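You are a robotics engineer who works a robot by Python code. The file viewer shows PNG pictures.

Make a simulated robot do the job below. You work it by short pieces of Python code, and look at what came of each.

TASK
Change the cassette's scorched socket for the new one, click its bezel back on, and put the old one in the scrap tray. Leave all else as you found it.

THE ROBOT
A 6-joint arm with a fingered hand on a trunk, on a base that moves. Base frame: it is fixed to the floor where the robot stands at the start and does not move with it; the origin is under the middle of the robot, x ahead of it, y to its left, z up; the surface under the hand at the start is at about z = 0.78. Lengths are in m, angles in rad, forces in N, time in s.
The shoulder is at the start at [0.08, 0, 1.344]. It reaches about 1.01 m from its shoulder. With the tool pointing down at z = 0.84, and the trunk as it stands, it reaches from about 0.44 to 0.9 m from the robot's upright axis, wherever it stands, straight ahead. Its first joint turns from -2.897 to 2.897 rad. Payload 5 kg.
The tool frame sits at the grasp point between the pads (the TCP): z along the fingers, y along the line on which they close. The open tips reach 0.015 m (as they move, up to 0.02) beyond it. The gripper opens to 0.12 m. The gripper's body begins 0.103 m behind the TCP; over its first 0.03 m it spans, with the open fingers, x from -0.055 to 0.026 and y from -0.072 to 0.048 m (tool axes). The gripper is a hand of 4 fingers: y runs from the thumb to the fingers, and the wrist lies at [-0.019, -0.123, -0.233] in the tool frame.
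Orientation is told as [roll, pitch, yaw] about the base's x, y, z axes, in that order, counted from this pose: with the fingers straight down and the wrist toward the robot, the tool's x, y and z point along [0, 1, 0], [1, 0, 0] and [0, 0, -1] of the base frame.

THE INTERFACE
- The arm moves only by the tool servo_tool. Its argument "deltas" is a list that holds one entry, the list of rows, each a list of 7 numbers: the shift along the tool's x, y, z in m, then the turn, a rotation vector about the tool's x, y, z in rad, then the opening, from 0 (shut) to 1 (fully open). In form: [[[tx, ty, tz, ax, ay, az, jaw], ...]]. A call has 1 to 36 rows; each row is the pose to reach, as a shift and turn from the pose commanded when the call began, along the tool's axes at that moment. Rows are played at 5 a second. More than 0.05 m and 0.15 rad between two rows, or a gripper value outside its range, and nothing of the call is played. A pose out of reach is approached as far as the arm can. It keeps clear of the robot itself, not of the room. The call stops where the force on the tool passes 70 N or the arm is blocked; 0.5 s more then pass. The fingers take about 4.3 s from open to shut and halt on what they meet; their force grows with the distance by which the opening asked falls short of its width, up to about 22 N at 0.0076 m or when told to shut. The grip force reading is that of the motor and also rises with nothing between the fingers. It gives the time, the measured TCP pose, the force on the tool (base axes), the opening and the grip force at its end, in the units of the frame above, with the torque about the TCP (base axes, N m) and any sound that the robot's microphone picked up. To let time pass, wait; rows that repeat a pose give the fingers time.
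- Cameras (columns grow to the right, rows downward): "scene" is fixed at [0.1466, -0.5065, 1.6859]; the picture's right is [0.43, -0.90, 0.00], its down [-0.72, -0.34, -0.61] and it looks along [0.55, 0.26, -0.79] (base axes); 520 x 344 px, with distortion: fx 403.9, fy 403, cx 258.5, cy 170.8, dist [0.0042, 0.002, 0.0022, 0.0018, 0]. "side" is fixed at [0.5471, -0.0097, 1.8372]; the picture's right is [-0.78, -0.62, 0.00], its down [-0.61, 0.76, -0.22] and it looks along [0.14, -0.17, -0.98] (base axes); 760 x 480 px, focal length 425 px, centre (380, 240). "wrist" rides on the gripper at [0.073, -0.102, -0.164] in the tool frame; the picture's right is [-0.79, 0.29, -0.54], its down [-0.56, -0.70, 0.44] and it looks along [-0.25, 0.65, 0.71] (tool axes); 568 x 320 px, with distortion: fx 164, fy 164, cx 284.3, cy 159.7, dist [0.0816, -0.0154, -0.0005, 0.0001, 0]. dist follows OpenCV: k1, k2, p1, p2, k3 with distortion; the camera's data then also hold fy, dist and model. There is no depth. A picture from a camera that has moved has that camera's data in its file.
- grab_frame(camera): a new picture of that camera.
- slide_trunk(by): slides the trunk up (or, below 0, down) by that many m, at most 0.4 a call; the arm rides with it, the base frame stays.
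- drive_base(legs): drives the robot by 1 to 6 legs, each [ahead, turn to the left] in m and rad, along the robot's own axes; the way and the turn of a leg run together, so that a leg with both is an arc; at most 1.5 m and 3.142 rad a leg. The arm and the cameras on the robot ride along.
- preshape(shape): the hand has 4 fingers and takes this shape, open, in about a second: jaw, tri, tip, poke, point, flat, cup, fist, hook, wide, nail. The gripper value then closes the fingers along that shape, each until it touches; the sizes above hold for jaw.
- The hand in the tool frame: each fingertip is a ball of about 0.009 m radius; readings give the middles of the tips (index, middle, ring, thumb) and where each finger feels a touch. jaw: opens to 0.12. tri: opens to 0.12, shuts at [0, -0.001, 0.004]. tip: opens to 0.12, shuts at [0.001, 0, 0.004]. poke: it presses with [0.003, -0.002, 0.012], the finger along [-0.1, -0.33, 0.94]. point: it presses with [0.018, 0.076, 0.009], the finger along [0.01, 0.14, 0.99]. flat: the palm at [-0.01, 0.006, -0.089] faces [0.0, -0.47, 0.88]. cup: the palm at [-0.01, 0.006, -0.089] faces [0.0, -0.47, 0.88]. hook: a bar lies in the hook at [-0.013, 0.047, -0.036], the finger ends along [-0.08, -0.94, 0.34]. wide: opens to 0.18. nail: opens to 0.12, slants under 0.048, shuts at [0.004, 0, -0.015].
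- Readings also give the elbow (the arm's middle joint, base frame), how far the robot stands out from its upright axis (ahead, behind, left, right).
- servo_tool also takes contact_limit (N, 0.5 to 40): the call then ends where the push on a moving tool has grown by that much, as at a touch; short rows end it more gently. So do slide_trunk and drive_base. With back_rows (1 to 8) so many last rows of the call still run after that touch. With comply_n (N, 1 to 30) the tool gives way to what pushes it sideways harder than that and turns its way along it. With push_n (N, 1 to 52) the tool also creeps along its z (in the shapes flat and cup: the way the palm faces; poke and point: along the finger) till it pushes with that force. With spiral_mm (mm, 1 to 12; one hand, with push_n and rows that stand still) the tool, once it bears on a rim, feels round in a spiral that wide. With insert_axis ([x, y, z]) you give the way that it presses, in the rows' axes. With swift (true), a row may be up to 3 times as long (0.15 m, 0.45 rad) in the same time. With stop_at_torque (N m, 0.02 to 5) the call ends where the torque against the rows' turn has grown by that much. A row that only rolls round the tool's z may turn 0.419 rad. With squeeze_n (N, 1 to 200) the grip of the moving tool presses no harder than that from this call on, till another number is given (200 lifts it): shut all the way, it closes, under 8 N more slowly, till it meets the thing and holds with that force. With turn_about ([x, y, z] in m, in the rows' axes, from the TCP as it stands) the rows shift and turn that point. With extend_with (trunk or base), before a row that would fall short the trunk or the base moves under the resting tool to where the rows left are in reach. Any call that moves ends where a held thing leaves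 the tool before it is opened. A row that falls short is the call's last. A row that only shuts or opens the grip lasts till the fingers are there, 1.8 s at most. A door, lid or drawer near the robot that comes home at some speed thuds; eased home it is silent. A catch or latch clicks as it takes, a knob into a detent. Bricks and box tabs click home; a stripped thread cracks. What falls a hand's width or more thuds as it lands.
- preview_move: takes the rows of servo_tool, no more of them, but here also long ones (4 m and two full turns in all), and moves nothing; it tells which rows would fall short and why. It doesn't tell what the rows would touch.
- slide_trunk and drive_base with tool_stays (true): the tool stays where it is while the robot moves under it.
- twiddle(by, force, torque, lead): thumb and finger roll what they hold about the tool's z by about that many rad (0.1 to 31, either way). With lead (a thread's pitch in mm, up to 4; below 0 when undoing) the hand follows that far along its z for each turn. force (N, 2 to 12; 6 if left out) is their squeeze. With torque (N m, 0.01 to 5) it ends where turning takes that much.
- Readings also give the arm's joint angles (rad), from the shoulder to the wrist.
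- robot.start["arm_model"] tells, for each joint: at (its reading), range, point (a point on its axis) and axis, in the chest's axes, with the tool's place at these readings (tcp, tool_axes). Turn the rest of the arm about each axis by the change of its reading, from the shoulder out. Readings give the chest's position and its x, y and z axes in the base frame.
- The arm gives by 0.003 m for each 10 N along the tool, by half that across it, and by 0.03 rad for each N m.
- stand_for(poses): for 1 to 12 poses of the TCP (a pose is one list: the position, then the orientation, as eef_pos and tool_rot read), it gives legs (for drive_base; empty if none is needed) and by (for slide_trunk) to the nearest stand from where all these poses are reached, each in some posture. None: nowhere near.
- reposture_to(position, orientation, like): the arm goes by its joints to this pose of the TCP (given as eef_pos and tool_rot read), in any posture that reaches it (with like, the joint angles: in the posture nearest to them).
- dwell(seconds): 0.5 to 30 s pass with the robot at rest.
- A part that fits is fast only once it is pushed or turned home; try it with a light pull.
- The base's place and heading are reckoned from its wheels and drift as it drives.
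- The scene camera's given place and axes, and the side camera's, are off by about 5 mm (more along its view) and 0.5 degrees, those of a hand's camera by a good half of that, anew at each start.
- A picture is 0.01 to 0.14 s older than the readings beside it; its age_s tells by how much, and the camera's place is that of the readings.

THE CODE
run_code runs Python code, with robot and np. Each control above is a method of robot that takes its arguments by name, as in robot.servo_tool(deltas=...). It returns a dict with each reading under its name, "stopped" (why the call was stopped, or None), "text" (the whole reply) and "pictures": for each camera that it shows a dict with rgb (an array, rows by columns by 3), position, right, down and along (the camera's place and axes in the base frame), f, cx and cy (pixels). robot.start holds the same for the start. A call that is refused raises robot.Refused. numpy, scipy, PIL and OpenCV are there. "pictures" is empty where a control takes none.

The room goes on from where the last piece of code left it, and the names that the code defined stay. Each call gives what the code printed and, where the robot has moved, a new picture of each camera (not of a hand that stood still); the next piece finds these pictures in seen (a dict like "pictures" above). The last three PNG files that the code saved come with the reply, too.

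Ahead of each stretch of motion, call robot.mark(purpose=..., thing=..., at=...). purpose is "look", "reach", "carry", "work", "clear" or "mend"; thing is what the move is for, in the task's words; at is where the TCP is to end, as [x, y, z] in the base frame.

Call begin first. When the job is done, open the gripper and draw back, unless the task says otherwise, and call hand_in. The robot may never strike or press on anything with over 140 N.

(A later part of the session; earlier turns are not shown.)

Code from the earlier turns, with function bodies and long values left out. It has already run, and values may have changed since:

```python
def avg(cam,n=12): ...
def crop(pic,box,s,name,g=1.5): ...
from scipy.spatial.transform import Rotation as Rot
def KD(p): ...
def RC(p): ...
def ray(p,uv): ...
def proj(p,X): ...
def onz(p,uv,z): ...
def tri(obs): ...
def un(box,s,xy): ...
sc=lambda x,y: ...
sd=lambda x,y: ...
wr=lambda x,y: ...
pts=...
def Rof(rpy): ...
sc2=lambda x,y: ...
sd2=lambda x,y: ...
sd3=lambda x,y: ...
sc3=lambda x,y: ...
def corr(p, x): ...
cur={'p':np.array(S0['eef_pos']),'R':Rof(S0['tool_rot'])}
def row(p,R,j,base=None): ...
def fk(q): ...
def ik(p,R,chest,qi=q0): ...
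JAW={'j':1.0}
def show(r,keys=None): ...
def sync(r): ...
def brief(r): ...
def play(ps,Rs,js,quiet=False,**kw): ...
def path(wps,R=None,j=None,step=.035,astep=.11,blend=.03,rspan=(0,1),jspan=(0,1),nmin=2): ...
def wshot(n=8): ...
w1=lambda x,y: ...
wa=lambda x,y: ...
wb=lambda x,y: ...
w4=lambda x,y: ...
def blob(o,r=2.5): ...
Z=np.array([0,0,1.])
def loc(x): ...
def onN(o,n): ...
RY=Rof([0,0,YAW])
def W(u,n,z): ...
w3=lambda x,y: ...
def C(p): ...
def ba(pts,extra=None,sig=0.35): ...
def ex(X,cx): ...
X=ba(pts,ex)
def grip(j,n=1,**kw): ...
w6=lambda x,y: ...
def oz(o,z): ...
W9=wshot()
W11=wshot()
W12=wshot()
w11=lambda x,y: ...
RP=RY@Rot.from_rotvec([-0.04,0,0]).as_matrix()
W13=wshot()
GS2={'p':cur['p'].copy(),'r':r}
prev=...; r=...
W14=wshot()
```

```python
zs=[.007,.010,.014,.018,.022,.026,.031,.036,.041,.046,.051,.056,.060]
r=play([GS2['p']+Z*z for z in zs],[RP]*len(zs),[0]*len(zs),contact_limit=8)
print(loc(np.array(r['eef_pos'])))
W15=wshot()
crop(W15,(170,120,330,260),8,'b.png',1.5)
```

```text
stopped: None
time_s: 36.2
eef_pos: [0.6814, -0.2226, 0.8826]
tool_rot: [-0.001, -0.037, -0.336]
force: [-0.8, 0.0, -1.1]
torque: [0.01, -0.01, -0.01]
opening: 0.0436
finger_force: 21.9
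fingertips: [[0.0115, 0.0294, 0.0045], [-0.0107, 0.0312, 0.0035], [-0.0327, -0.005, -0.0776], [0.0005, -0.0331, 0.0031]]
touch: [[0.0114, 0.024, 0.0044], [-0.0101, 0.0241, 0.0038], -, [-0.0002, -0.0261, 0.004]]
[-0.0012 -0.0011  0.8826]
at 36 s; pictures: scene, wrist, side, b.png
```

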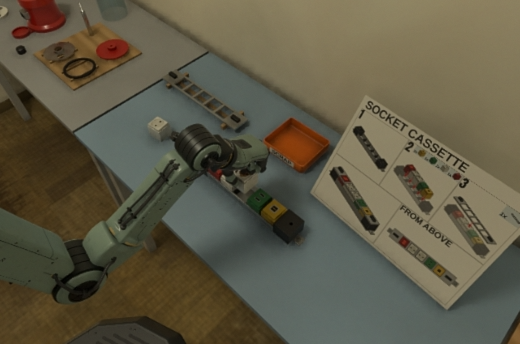

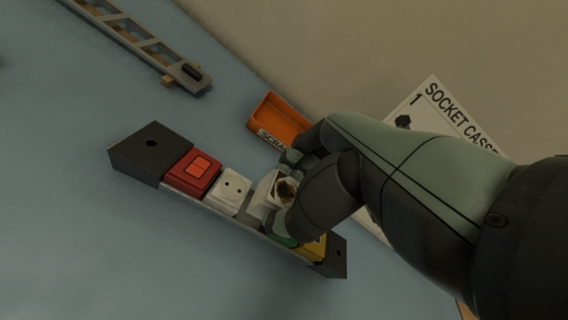

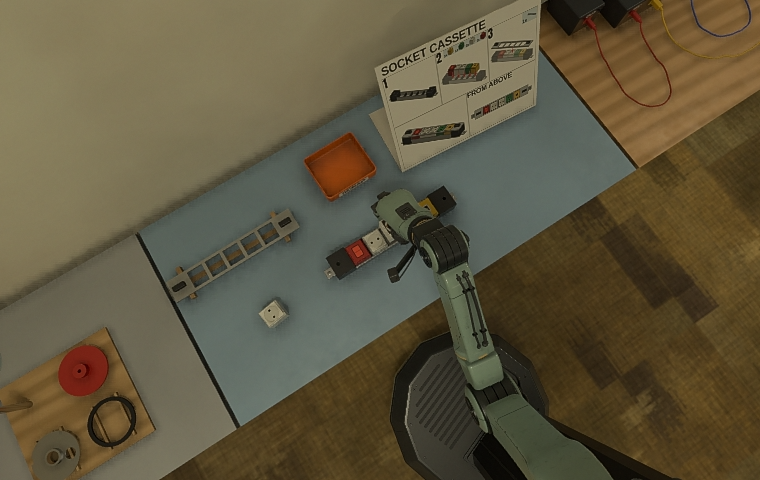

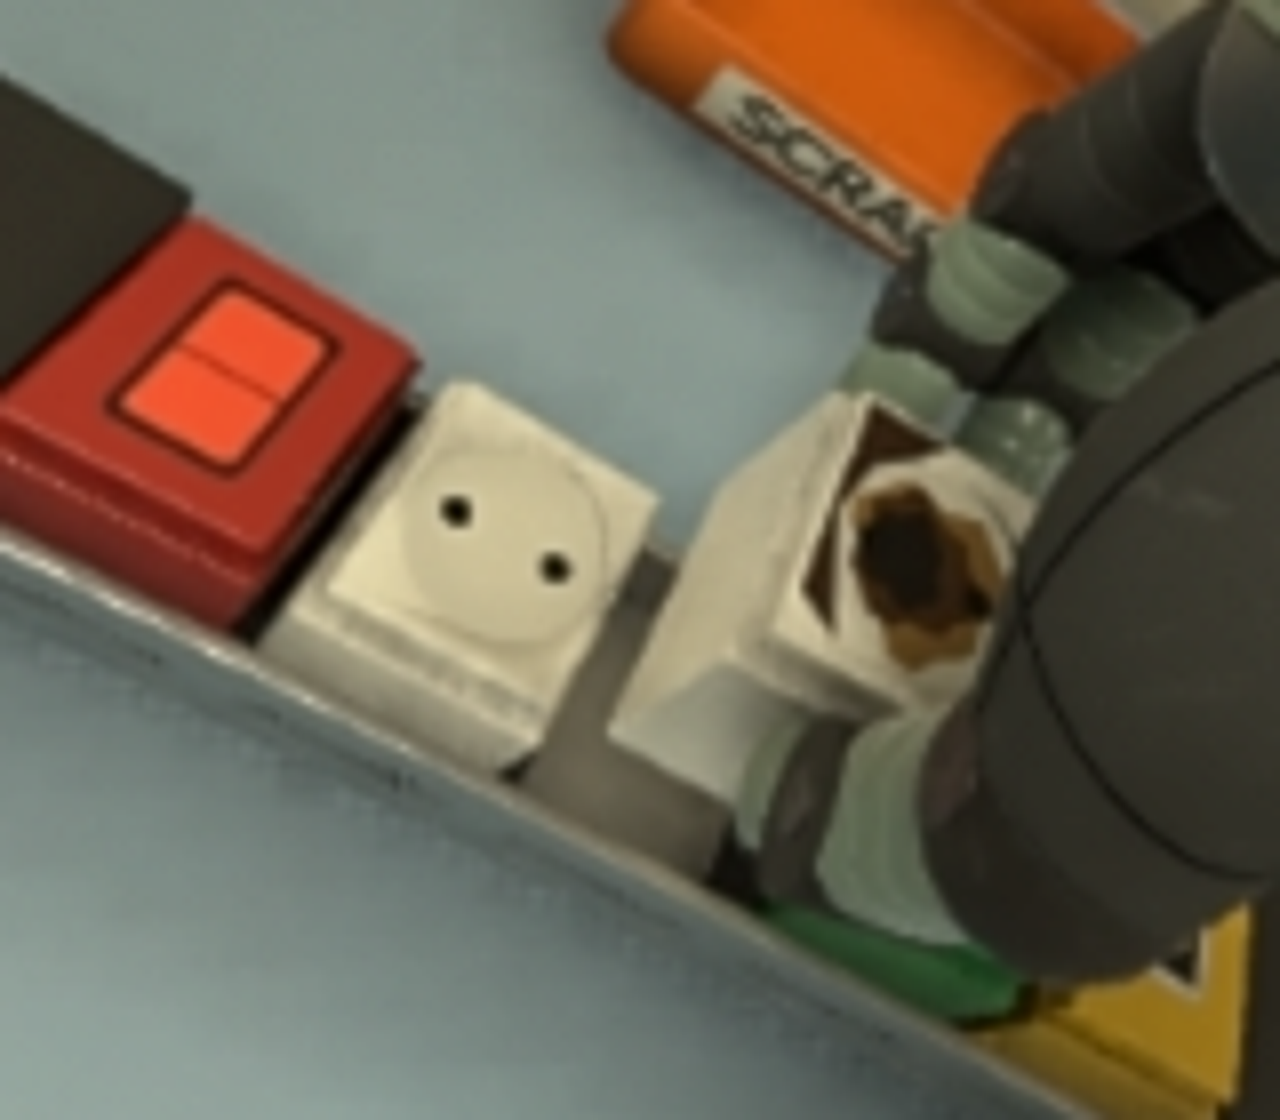

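```python
robot.mark(purpose='carry',thing='scorched socket',at=list(W(.02,.219,.82)))
r=play(*path([W(.02,.219,.888),W(.02,.219,.83)],RP,step=.035,blend=.04),quiet=True)
print(r['stopped'],r['force'],loc(np.array(r['eef_pos'])))
zs=[.826,.823,.821,.8195,.818,.8165,.815,.8135]
r=play([W(.02,.219,z) for z in zs],[RP]*len(zs),[0]*len(zs),contact_limit=2.5)
print(loc(np.array(r['eef_pos'])))
S3=avg('side',8);S3['cam']='side';C3=avg('scene',8);C3['cam']='scene';W16=wshot()
crop(S3,(250,290,300,335),20,'a.png',1.2);crop(C3,(135,105,185,150),20,'b.png',1.2);crop(C3,(185,110,345,255),8,'c.png',1.7)
```

```text
None [0.2, 0.3, -0.2] [0.0193 0.2187 0.83  ]
stopped: stopped in row 5: the force on the tool changed by as much as was asked; the commanded pose now lies on the row's line, as far along as the tool got
time_s: 40.1
eef_pos: [0.8968, -0.2753, 0.8229]
tool_rot: [0.0, -0.039, -0.336]
force: [-0.2, 0.8, 0.8]
torque: [0.03, 0.04, 0.0]
opening: 0.0432
finger_force: 22.0
fingertips: [[0.011, 0.0304, 0.0056], [-0.0116, 0.0295, 0.0042], [-0.0332, -0.0051, -0.0785], [0.0016, -0.0332, 0.0038]]
touch: [[0.0114, 0.0246, 0.0057], [-0.0112, 0.024, 0.0042], -, [0.0013, -0.0261, 0.0049]]
stopped in row 5: the force on the tool changed by as much as was asked; the commanded pose now lies on the row's line, as far along as the tool got
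[0.0192 0.2198 0.8229]
at 40 s; pictures: scene, wrist, side, a.png, b.png, c.png
```

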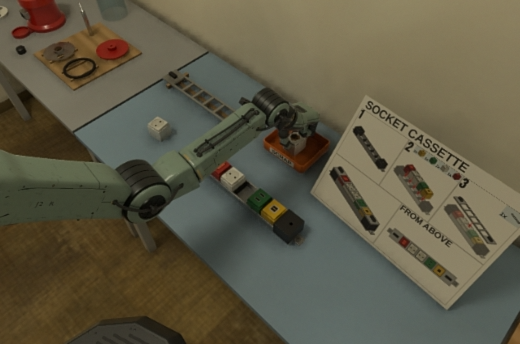

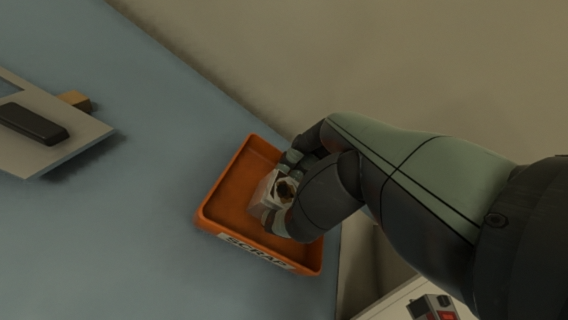

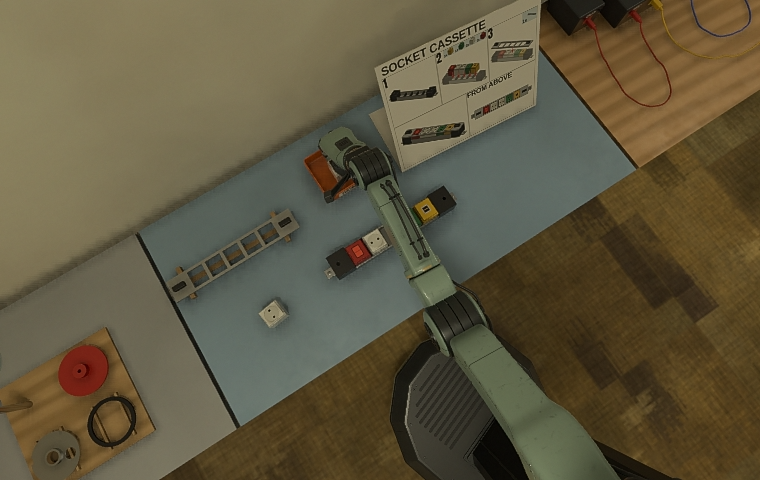

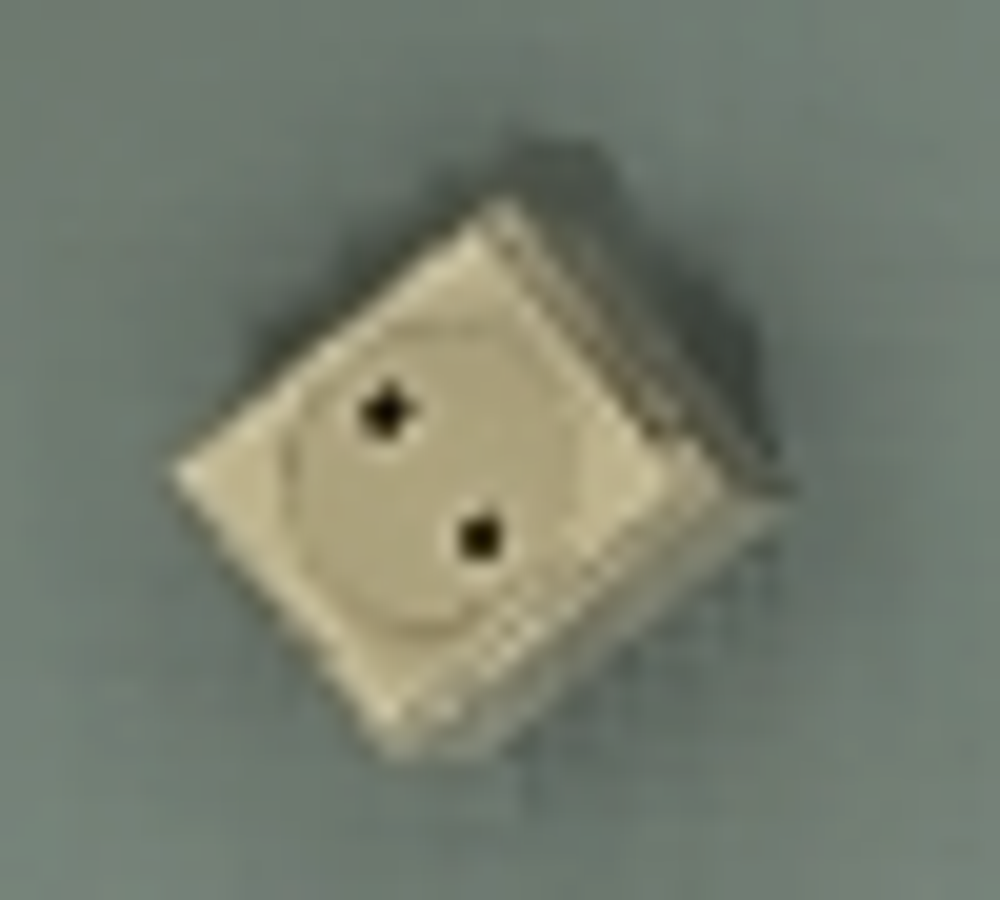

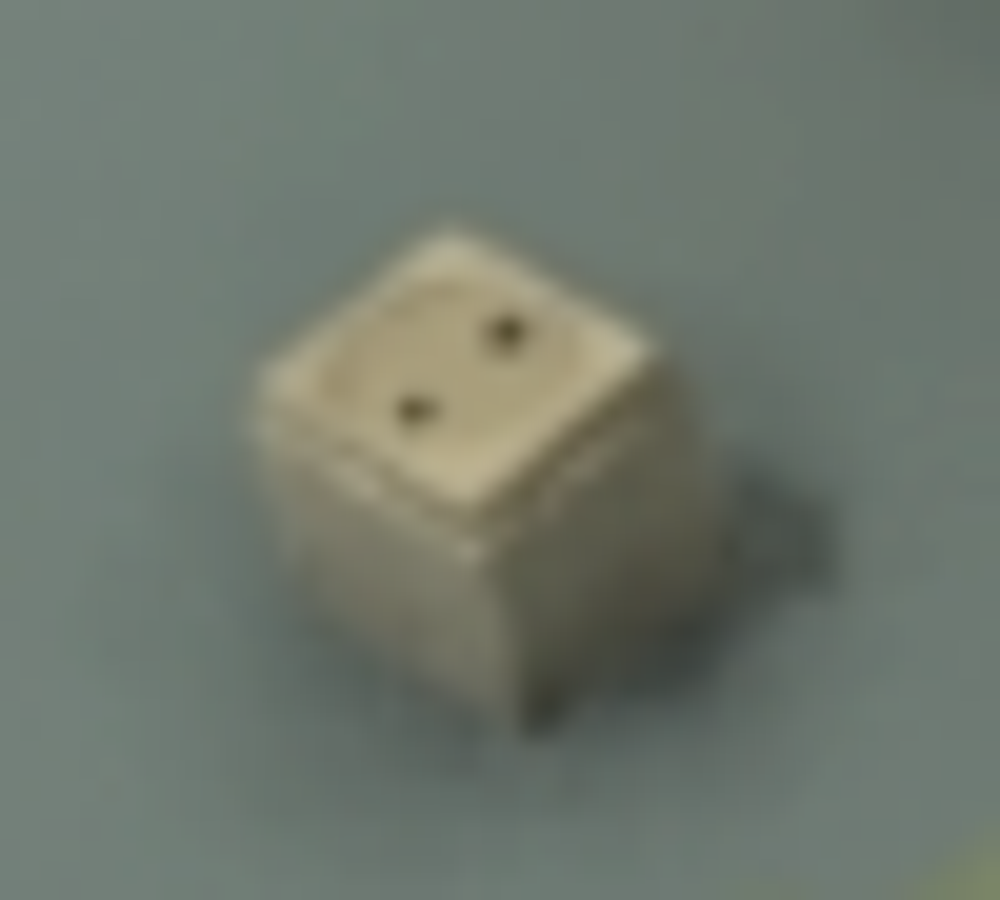

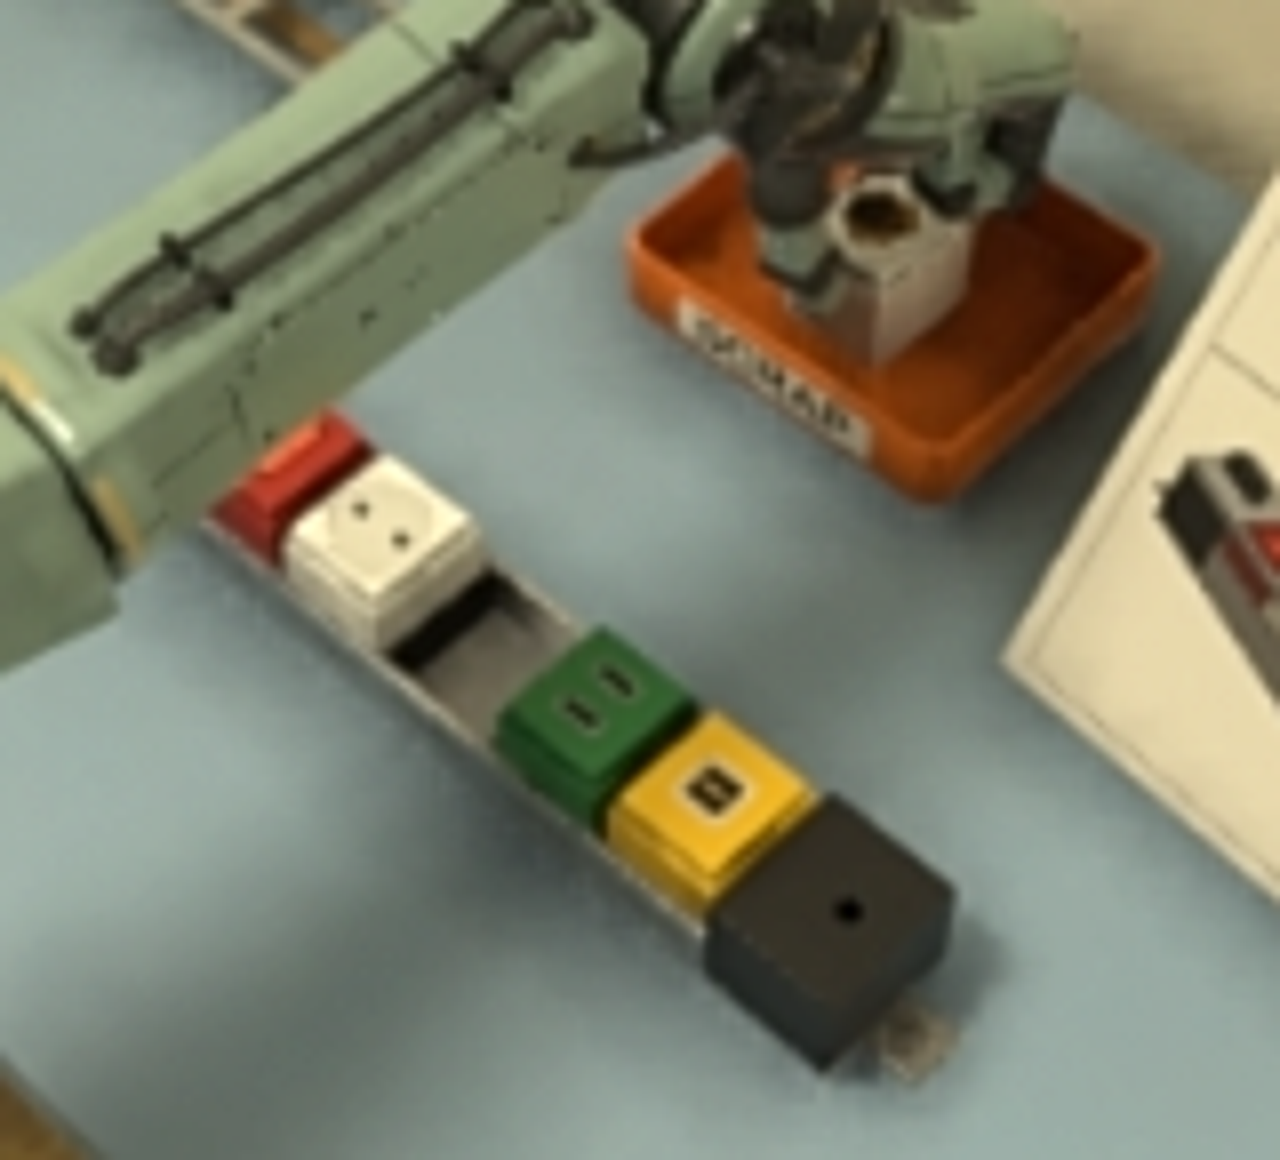

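```python
sdn=lambda x,y:(S3,un((250,290),20,(x,y)));scn=lambda x,y:(C3,un((135,105),20,(x,y)))
def ow(o,z): return onz(C(o[0]),o[1],z)
def rect(c):
    c=np.array(c);a=(c[0]+c[1]-c[2]-c[3])/2;b=(c[0]+c[3]-c[1]-c[2])/2
    return c.mean(0),np.linalg.norm(a),np.linalg.norm(b),np.arctan2(a[1],a[0]),np.arctan2(b[1],b[0])-np.pi/2
print(rect([ow(sdn(*q),.8285) for q in [(168,468),(478,225),(675,470),(385,722)]]))
print(rect([ow(scn(*q),.8285) for q in [(450,222),(658,348),(470,512),(255,380)]]))
print(rect([ow(w1(*q),.8285) for q in [(192,354),(278,431),(213,496),(115,415)]]))
print(X['n1'],X['n2'],(X['n1']+X['n2'])/2,np.arctan2(*(X['n2']-X['n1'])[[1,0]]))
```

```text
(array([0.7794, 0.1141, 0.8285]), np.float64(0.03899934991661949), np.float64(0.04440875147524541), np.float64(-0.16465176896641132), np.float64(-0.19036631135929283))
(array([0.7791, 0.1145, 0.8285]), np.float64(0.04008973510729602), np.float64(0.043779584828530664), np.float64(-0.17615965431994488), np.float64(-0.20468758901998974))
(array([0.7789, 0.1137, 0.8285]), np.float64(0.04026132383207894), np.float64(0.044924959656509514), np.float64(-0.195017946974628), np.float64(-0.1798444486374431))
[0.7695 0.1156 0.8279] [0.7879 0.1119 0.8282] [0.7787 0.1137 0.8281] -0.19897694222143575
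at 40 s; pictures: none, as the robot has not moved
```

```python
NS=np.array([0.779,0.114,0.818]);NY=-0.185+np.pi/2
RN=Rof([0,0,NY])@Rot.from_rotvec([-0.04,0,0]).as_matrix()
cur['p']=W(.02,.219,0.822);cur['R']=RP
robot.mark(purpose='clear',thing='scorched socket',at=list(W(.02,.219,.88)))
r=grip(0.55,1,quiet=True);print(r['opening'],r['force'],r['stopped'])
pp=path([W(.02,.219,.895),[NS[0],NS[1],.895],[NS[0],NS[1],.855]],RN,j=0.60,step=.04,astep=.14,rspan=(.13,.97),blend=.04)
pv=robot.preview_move(deltas=[[row(*a) for a in zip(*pp)]])['text'];print(len(pp[0]),pv)
if pv.startswith('every'):
    robot.mark(purpose='reach',thing='new socket',at=list(NS))
    r=play(*pp)
    W17=wshot();crop(W17,(200,130,330,260),9,'b.png',1.4)
```

```text
0.0658 [-0.8, 0.1, 0.2] None
19 every row is in reach
fingertips at the last pose, as now bent (base frame): [[0.776, 0.157, 0.852], [0.797, 0.153, 0.852], [0.809, 0.096, 0.921], [0.771, 0.072, 0.849]]
stopped: None
time_s: 46.0
eef_pos: [0.7772, 0.1132, 0.8549]
tool_rot: [0.002, -0.038, 1.385]
force: [0.3, 0.5, 1.4]
torque: [-0.03, 0.02, 0.01]
opening: 0.0708
finger_force: 0.2
fingertips: [[0.0112, 0.044, 0.0056], [-0.012, 0.0442, 0.0047], [-0.0327, -0.0087, -0.066], [0.0, -0.0453, 0.0047]]
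at 46 s; pictures: scene, wrist, side, b.png
```

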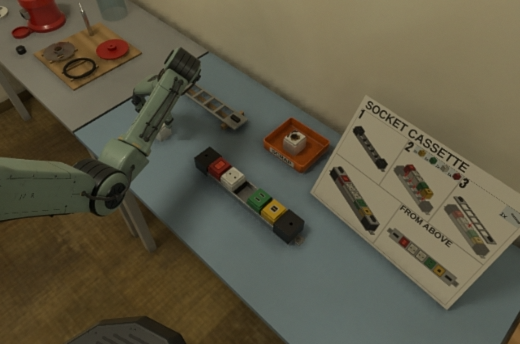

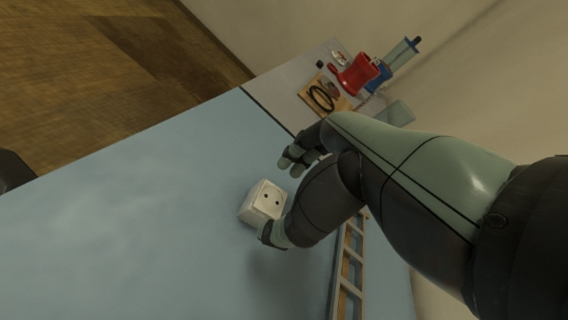

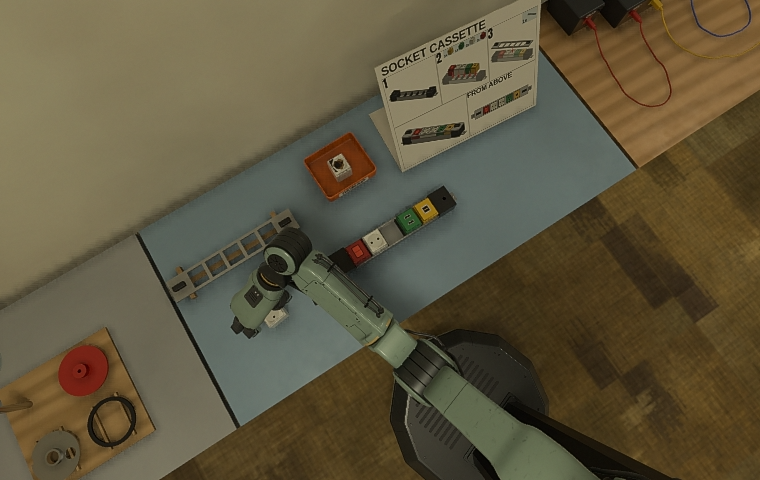

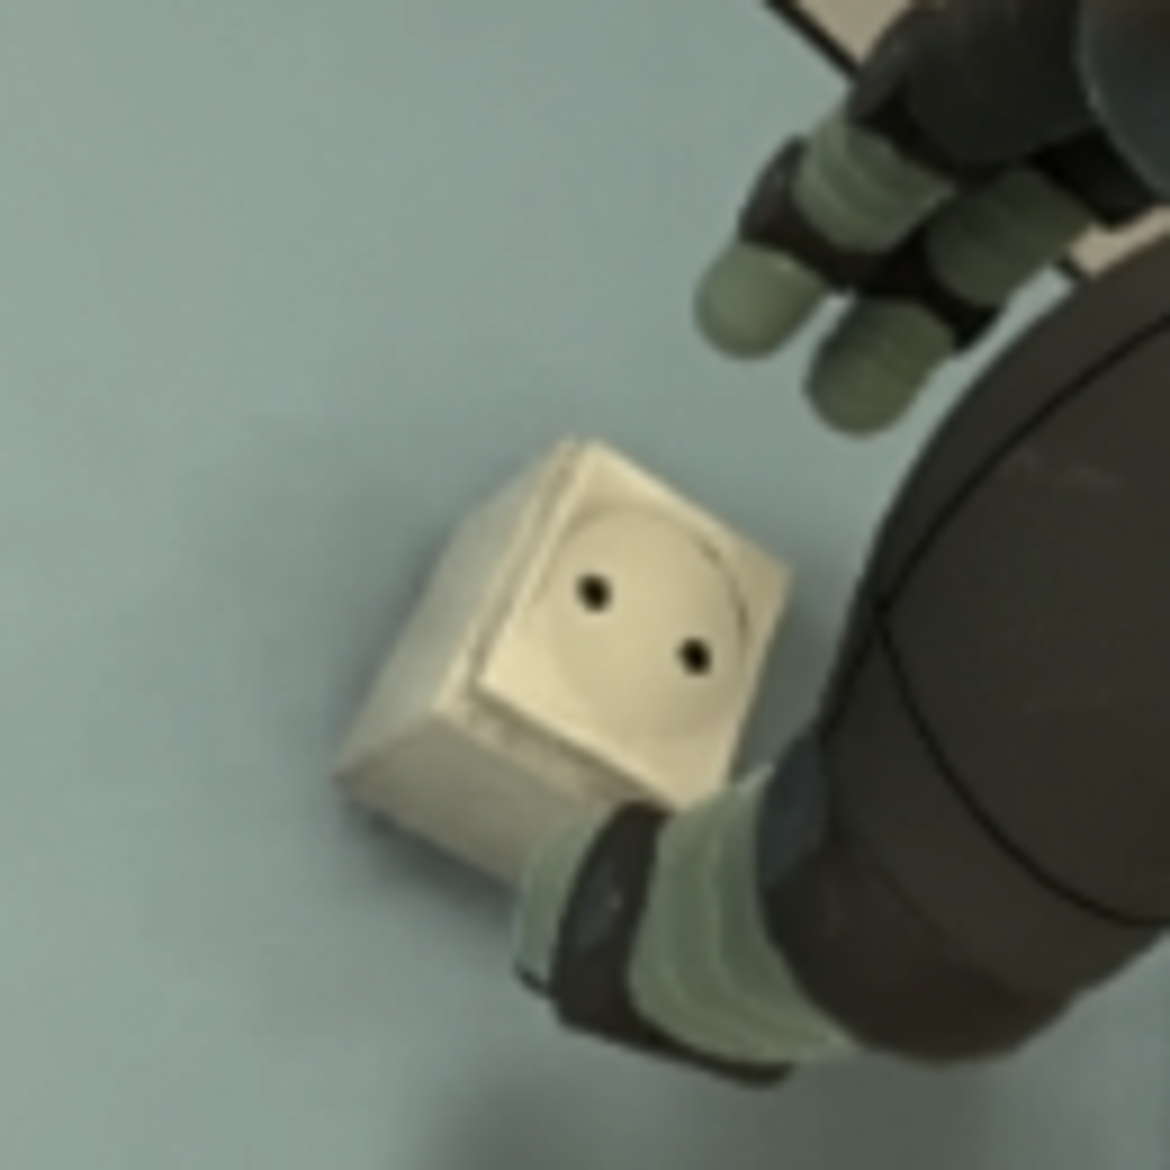

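```python
w17=lambda x,y:(W17,un((200,130),9,(x,y)))
pts['n1'].append(blob(w17(594,592),3.5));pts['n2'].append(blob(w17(695,656),3.5))
for k in ['n1','n2']: print(ow(pts[k][-1],.828),X[k])
w15=lambda x,y:(W15,un((170,120),8,(x,y)));w13=lambda x,y:(W13,un((170,120),8,(x,y)));w9=lambda x,y:(W9,un((170,120),8,(x,y)))
pts['h1']+=[blob(w11(585,368),4),blob(w15(456,511),3.5),blob(w13(589,353),4),blob(w9(532,411),4)]
pts['h2']+=[blob(w11(695,441),4),blob(w15(555,568),3.5),blob(w13(704,427),4),blob(w9(638,476),4)]
X=ba(pts,ex)
for k in ['h1','h2','n1','n2']: print(k,X[k],loc(X[k]),[float(a) for a in tri([(C(p),uv) for p,uv in pts[k]])[1]])
c=[ow(w17(*q),X['n1'][2]+.0005) for q in [(592,437),(794,571),(478,684)]]
print(c,np.arctan2(*(c[1]-c[0])[[1,0]]),np.arctan2(*(c[0]-c[2])[[1,0]])-np.pi/2)
```

```text
[0.7681 0.1161 0.828 ] [0.7695 0.1156 0.8279]
[0.7867 0.1124 0.828 ] [0.7879 0.1119 0.8282]
scene [ 0.0008 -0.0038  0.0046  0.0013 -0.0042 -0.0021]
side [ 0.0018 -0.0014 -0.0071  0.0043  0.0035  0.0045]
wrist [ 0.0001  0.0014 -0.0004  0.0017 -0.004   0.0031]
 pic [ 0.0001  0.0009 -0.0002  0.0007 -0.0016  0.0013]
 pic [ 0.0001 -0.0003 -0.     -0.0005  0.0002 -0.0002]
 pic [-0.0003  0.0001  0.0003  0.0007  0.0001 -0.0001]
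 pic [ 0.0001 -0.0002  0.     -0.0002 -0.0001  0.    ]
 pic [-0.0004  0.0008 -0.0002  0.0011  0.0006  0.0002]
 pic [ 0.0003 -0.0004  0.0001 -0.0005 -0.0004 -0.0001]
 pic [-0.0001 -0.0003 -0.     -0.0003  0.0002 -0.0001]
 pic [ 0.0003  0.0001  0.      0.0001 -0.0004  0.0001]
cost 44.671883281693326 298
h1 [ 0.6999 -0.1657  0.834 ] [ 0.0586 -0.0021  0.834 ] [0.3, 0.1, 0.2, 0.1, 0.1, 0.1, 0.2, 0.1, 0.1]
h2 [ 0.6939 -0.1833  0.8341] [ 0.04   -0.002   0.8341] [0.6, 0.4, 0.2, 0.2, 0.1, 0.2, 0.2, 0.1, 0.1]
n1 [0.7686 0.1157 0.8283] [ 0.3471 -0.0289  0.8283] [0.4, 0.4, 0.6, 0.1]
n2 [0.787  0.112  0.8285] [ 0.3496 -0.0103  0.8285] [0.3, 0.3, 0.4, 0.0]
[array([0.7624, 0.14  , 0.8288]), array([0.8024, 0.1322, 0.8288]), array([0.7542, 0.0966, 0.8288])] -0.19312168735188834 -0.18773726112369848
at 46 s; pictures: none, as the robot has not moved
```

```python
r=play(*path([[0.7796,0.1152,0.818]],RN,j=0.52,step=.014),quiet=True)
print(r['stopped'],r['force'],r['eef_pos'])
r=grip(0.0,1)
W18=wshot();crop(W18,(170,120,330,260),8,'b.png',1.5)
```

```text
None [0.6, 0.2, -0.8] [0.7791, 0.1154, 0.8175]
stopped: None
time_s: 48.7
eef_pos: [0.7793, 0.1153, 0.8175]
tool_rot: [0.002, -0.038, 1.385]
force: [-0.3, 0.1, 1.1]
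mean force: [-0.13, -0.25, 0.3]
torque: [-0.02, 0.0, 0.0]
opening: 0.043
finger_force: 22.1
fingertips: [[0.0113, 0.0302, 0.0051], [-0.0117, 0.0301, 0.0036], [-0.033, -0.0082, -0.0716], [0.0002, -0.0329, 0.0024]]
touch: [[0.0112, 0.0236, 0.0038], [-0.0114, 0.0236, 0.0044], -, [0.0001, -0.0257, 0.0041]]
at 49 s; pictures: scene, wrist, side, b.png
```

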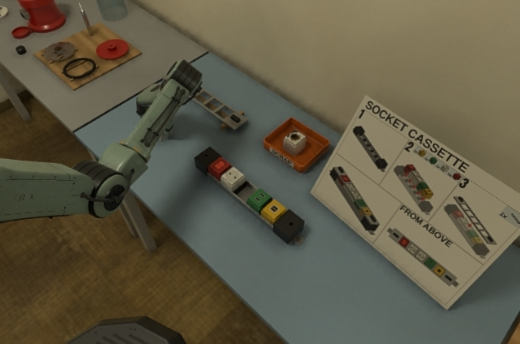

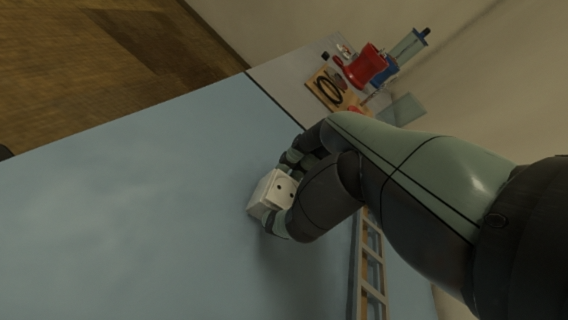

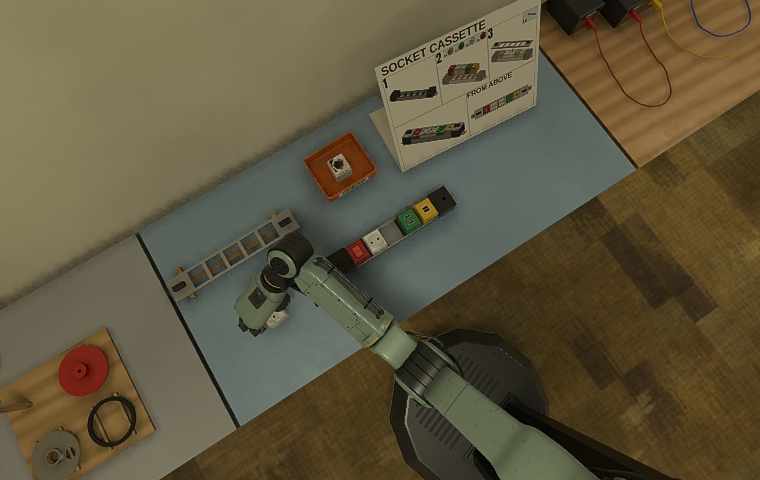

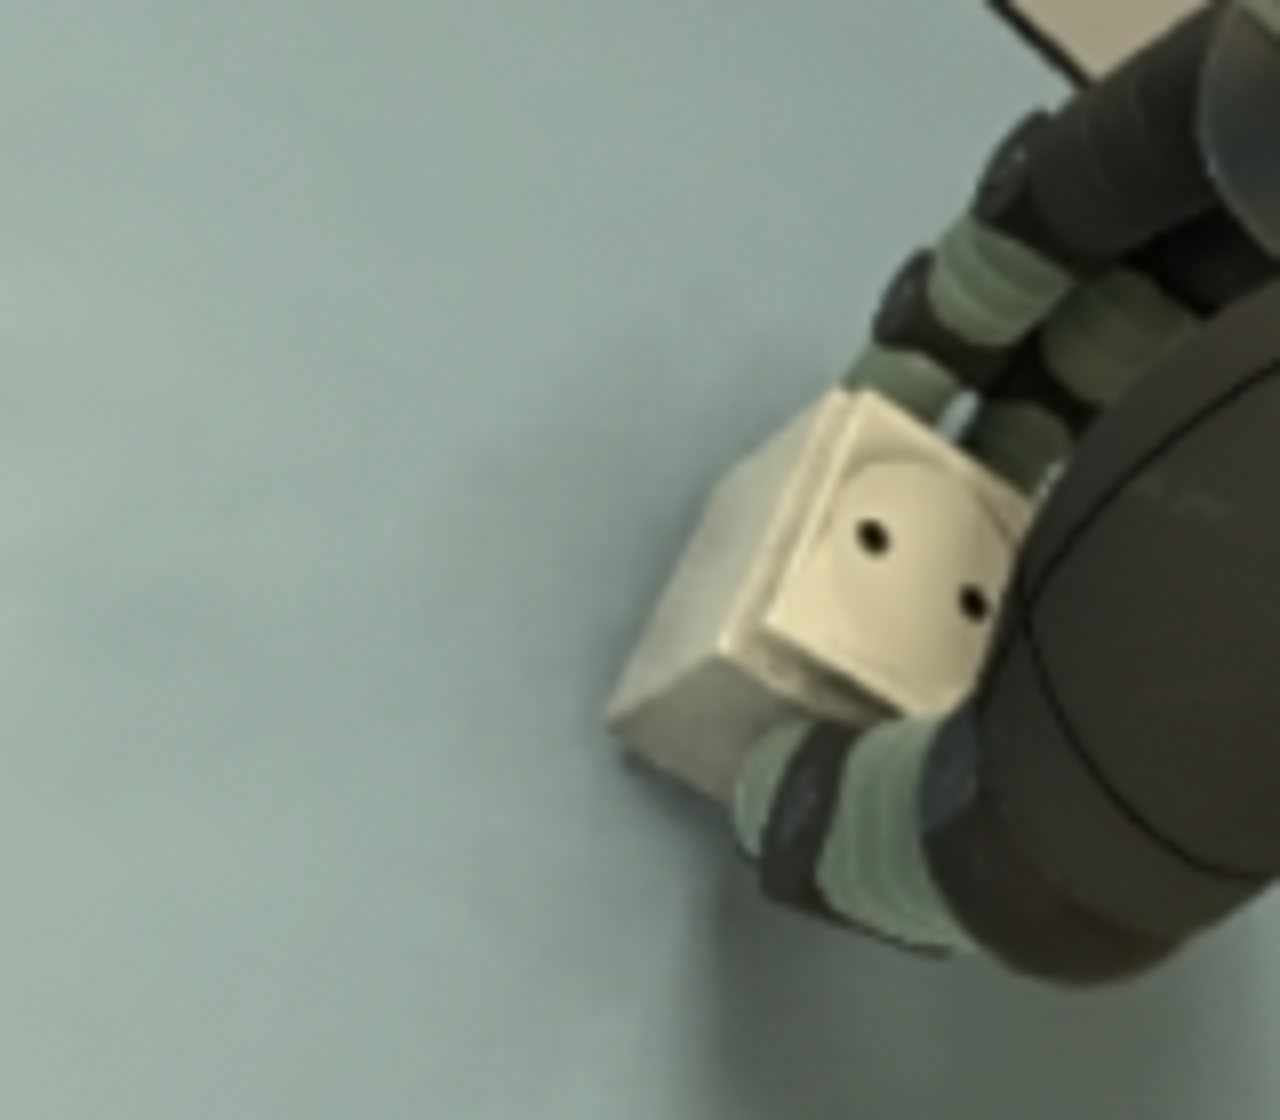

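```python
robot.mark(purpose='carry',thing='new socket',at=list(W(0,0,.823)))
pp=path([[0.7796,0.1152,.895],W(0,-.0003,.905),W(0,-.0003,.883)],RP,step=.04,astep=.13,rspan=(.08,.92),blend=.04)
r=play(*pp);print(loc(np.array(r['eef_pos'])))
W19=wshot();crop(W19,(170,120,330,260),8,'b.png',1.5)
def overlay(a,b,box,s,name,g=1.6):
    ga=a['rgb'].astype(float).mean(2);gb=b['rgb'].astype(float).mean(2);gb*=ga.mean()/gb.mean()
    crop({'rgb':np.dstack([ga,gb,gb])},box,s,name,g)
overlay(W15,W19,(170,120,330,260),8,'a.png')
```

```text
stopped: None
time_s: 53.4
eef_pos: [0.6822, -0.2219, 0.882]
tool_rot: [0.001, -0.04, -0.332]
force: [-0.6, 0.1, -0.2]
torque: [-0.03, -0.04, -0.01]
opening: 0.0426
finger_force: 21.9
fingertips: [[0.0113, 0.0302, 0.0051], [-0.0117, 0.0301, 0.0036], [-0.0332, -0.0059, -0.0771], [-0.0003, -0.0324, 0.0034]]
touch: [[0.0108, 0.0241, 0.0045], [-0.0125, 0.023, 0.0041], -, [0.0001, -0.0276, 0.0043]]
[-0.0002 -0.0005  0.882 ]
at 53 s; pictures: scene, wrist, side, b.png, a.png
```

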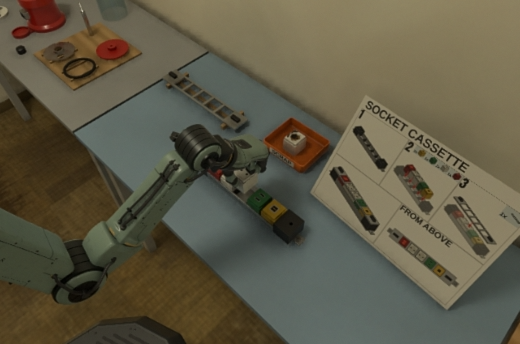

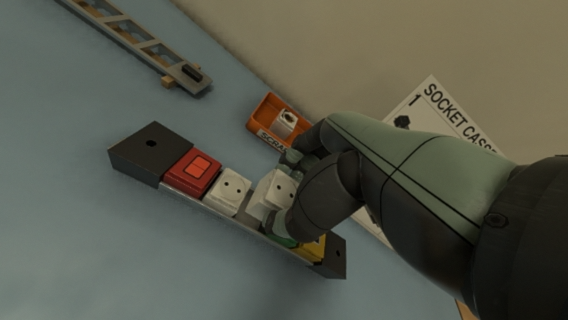

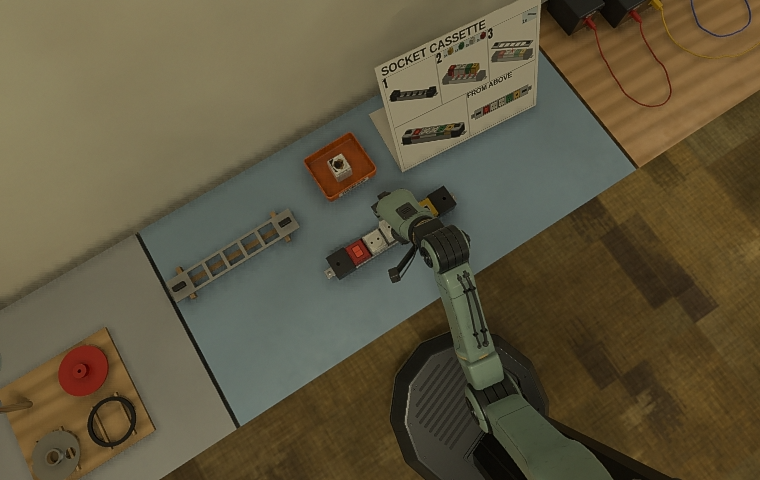

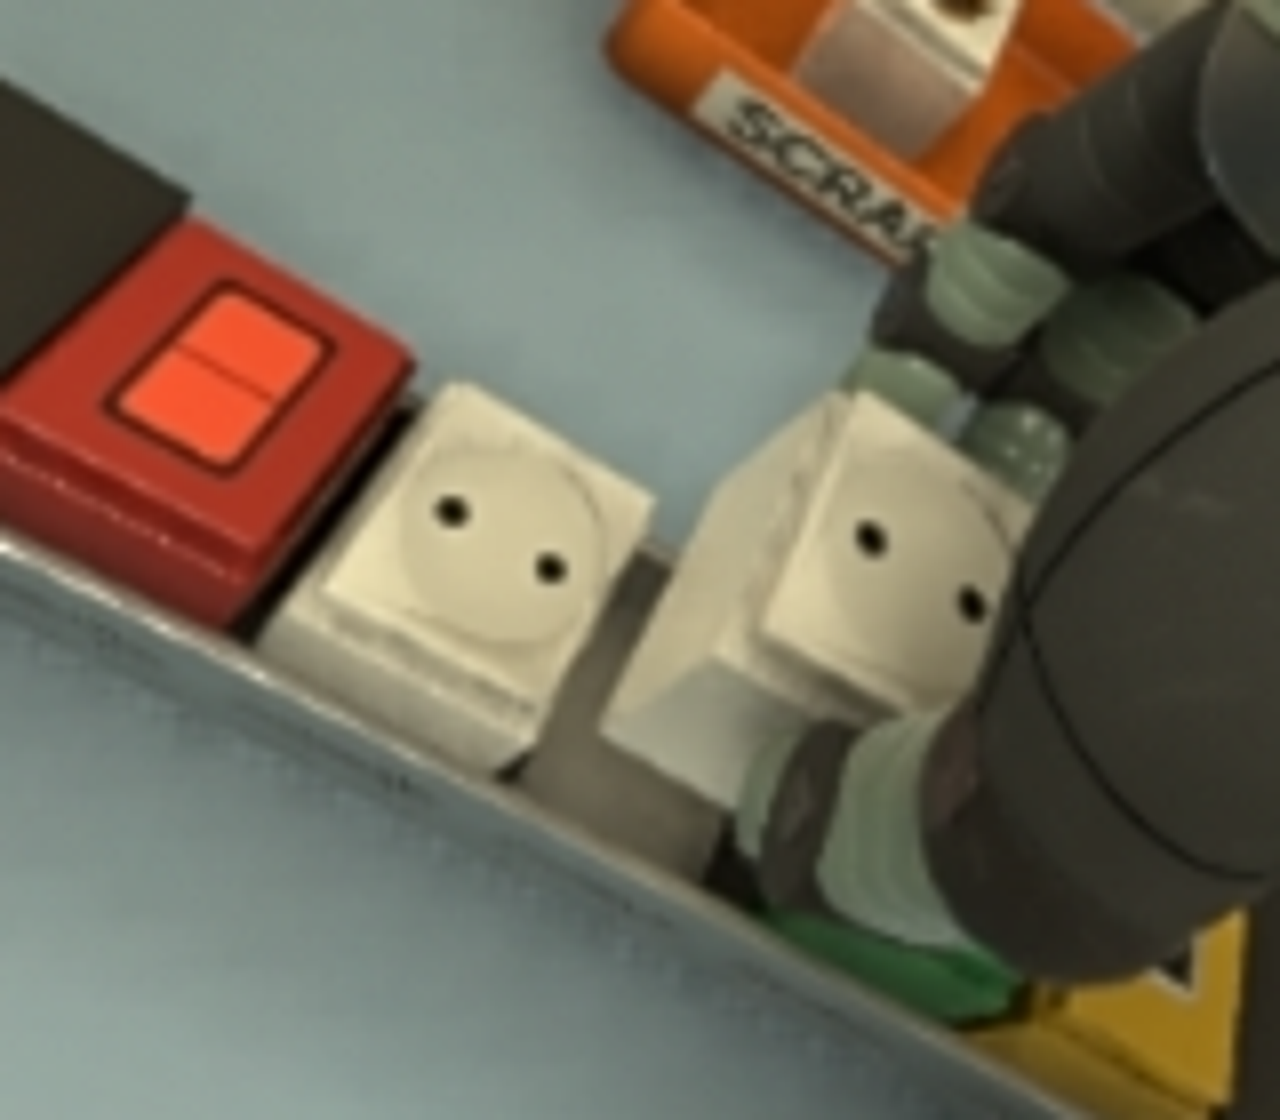

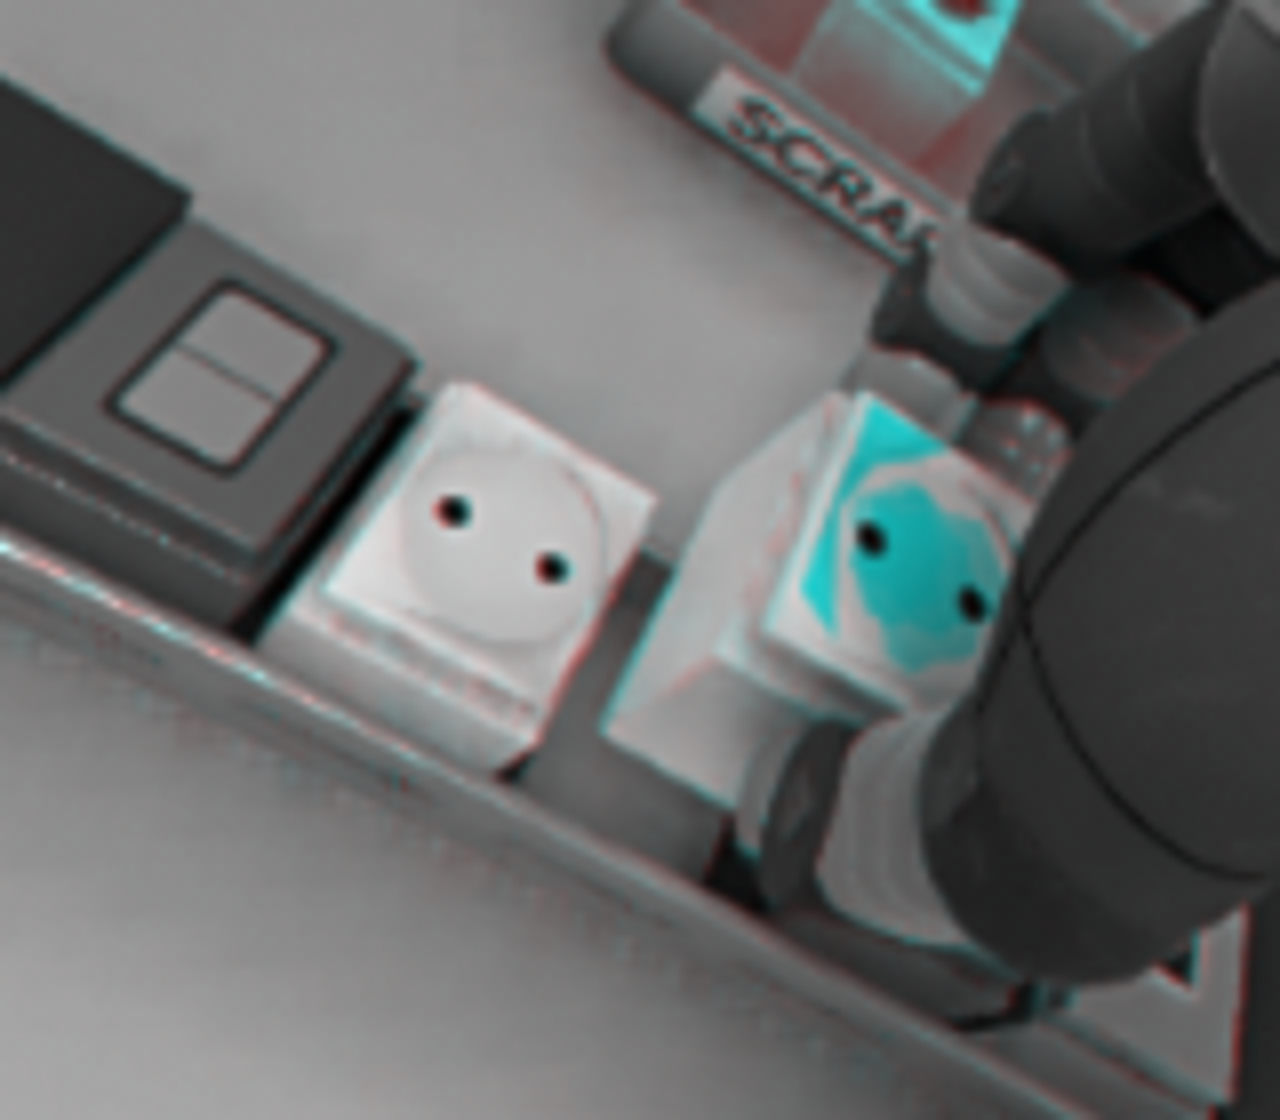

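```python
zs=list(np.arange(.878,.829,-.005))+[.829,.826,.824,.8225,.821,.820]
r=play([W(-.0006,-.0003,z) for z in zs],[RP]*len(zs),[0]*len(zs),contact_limit=6)
print(len(zs),loc(np.array(r['eef_pos'])))
W20=wshot();crop(W20,(170,120,330,260),8,'b.png',1.5);overlay(W13,W20,(170,120,330,260),8,'a.png')
```

```text
stopped: None
time_s: 56.9
eef_pos: [0.6825, -0.2237, 0.8215]
tool_rot: [0.0, -0.042, -0.333]
force: [1.6, -1.6, 4.4]
torque: [0.02, 0.05, 0.04]
opening: 0.0426
finger_force: 22.2
fingertips: [[0.0113, 0.0302, 0.0051], [-0.0117, 0.0303, 0.0052], [-0.0332, -0.0059, -0.0771], [0.001, -0.0331, 0.0033]]
touch: [[0.0111, 0.0237, 0.0045], [-0.0117, 0.0241, 0.0042], -, [0.0006, -0.0258, 0.0038]]
16 [-0.0018  0.0003  0.8215]
at 57 s; pictures: scene, wrist, side, b.png, a.png
```

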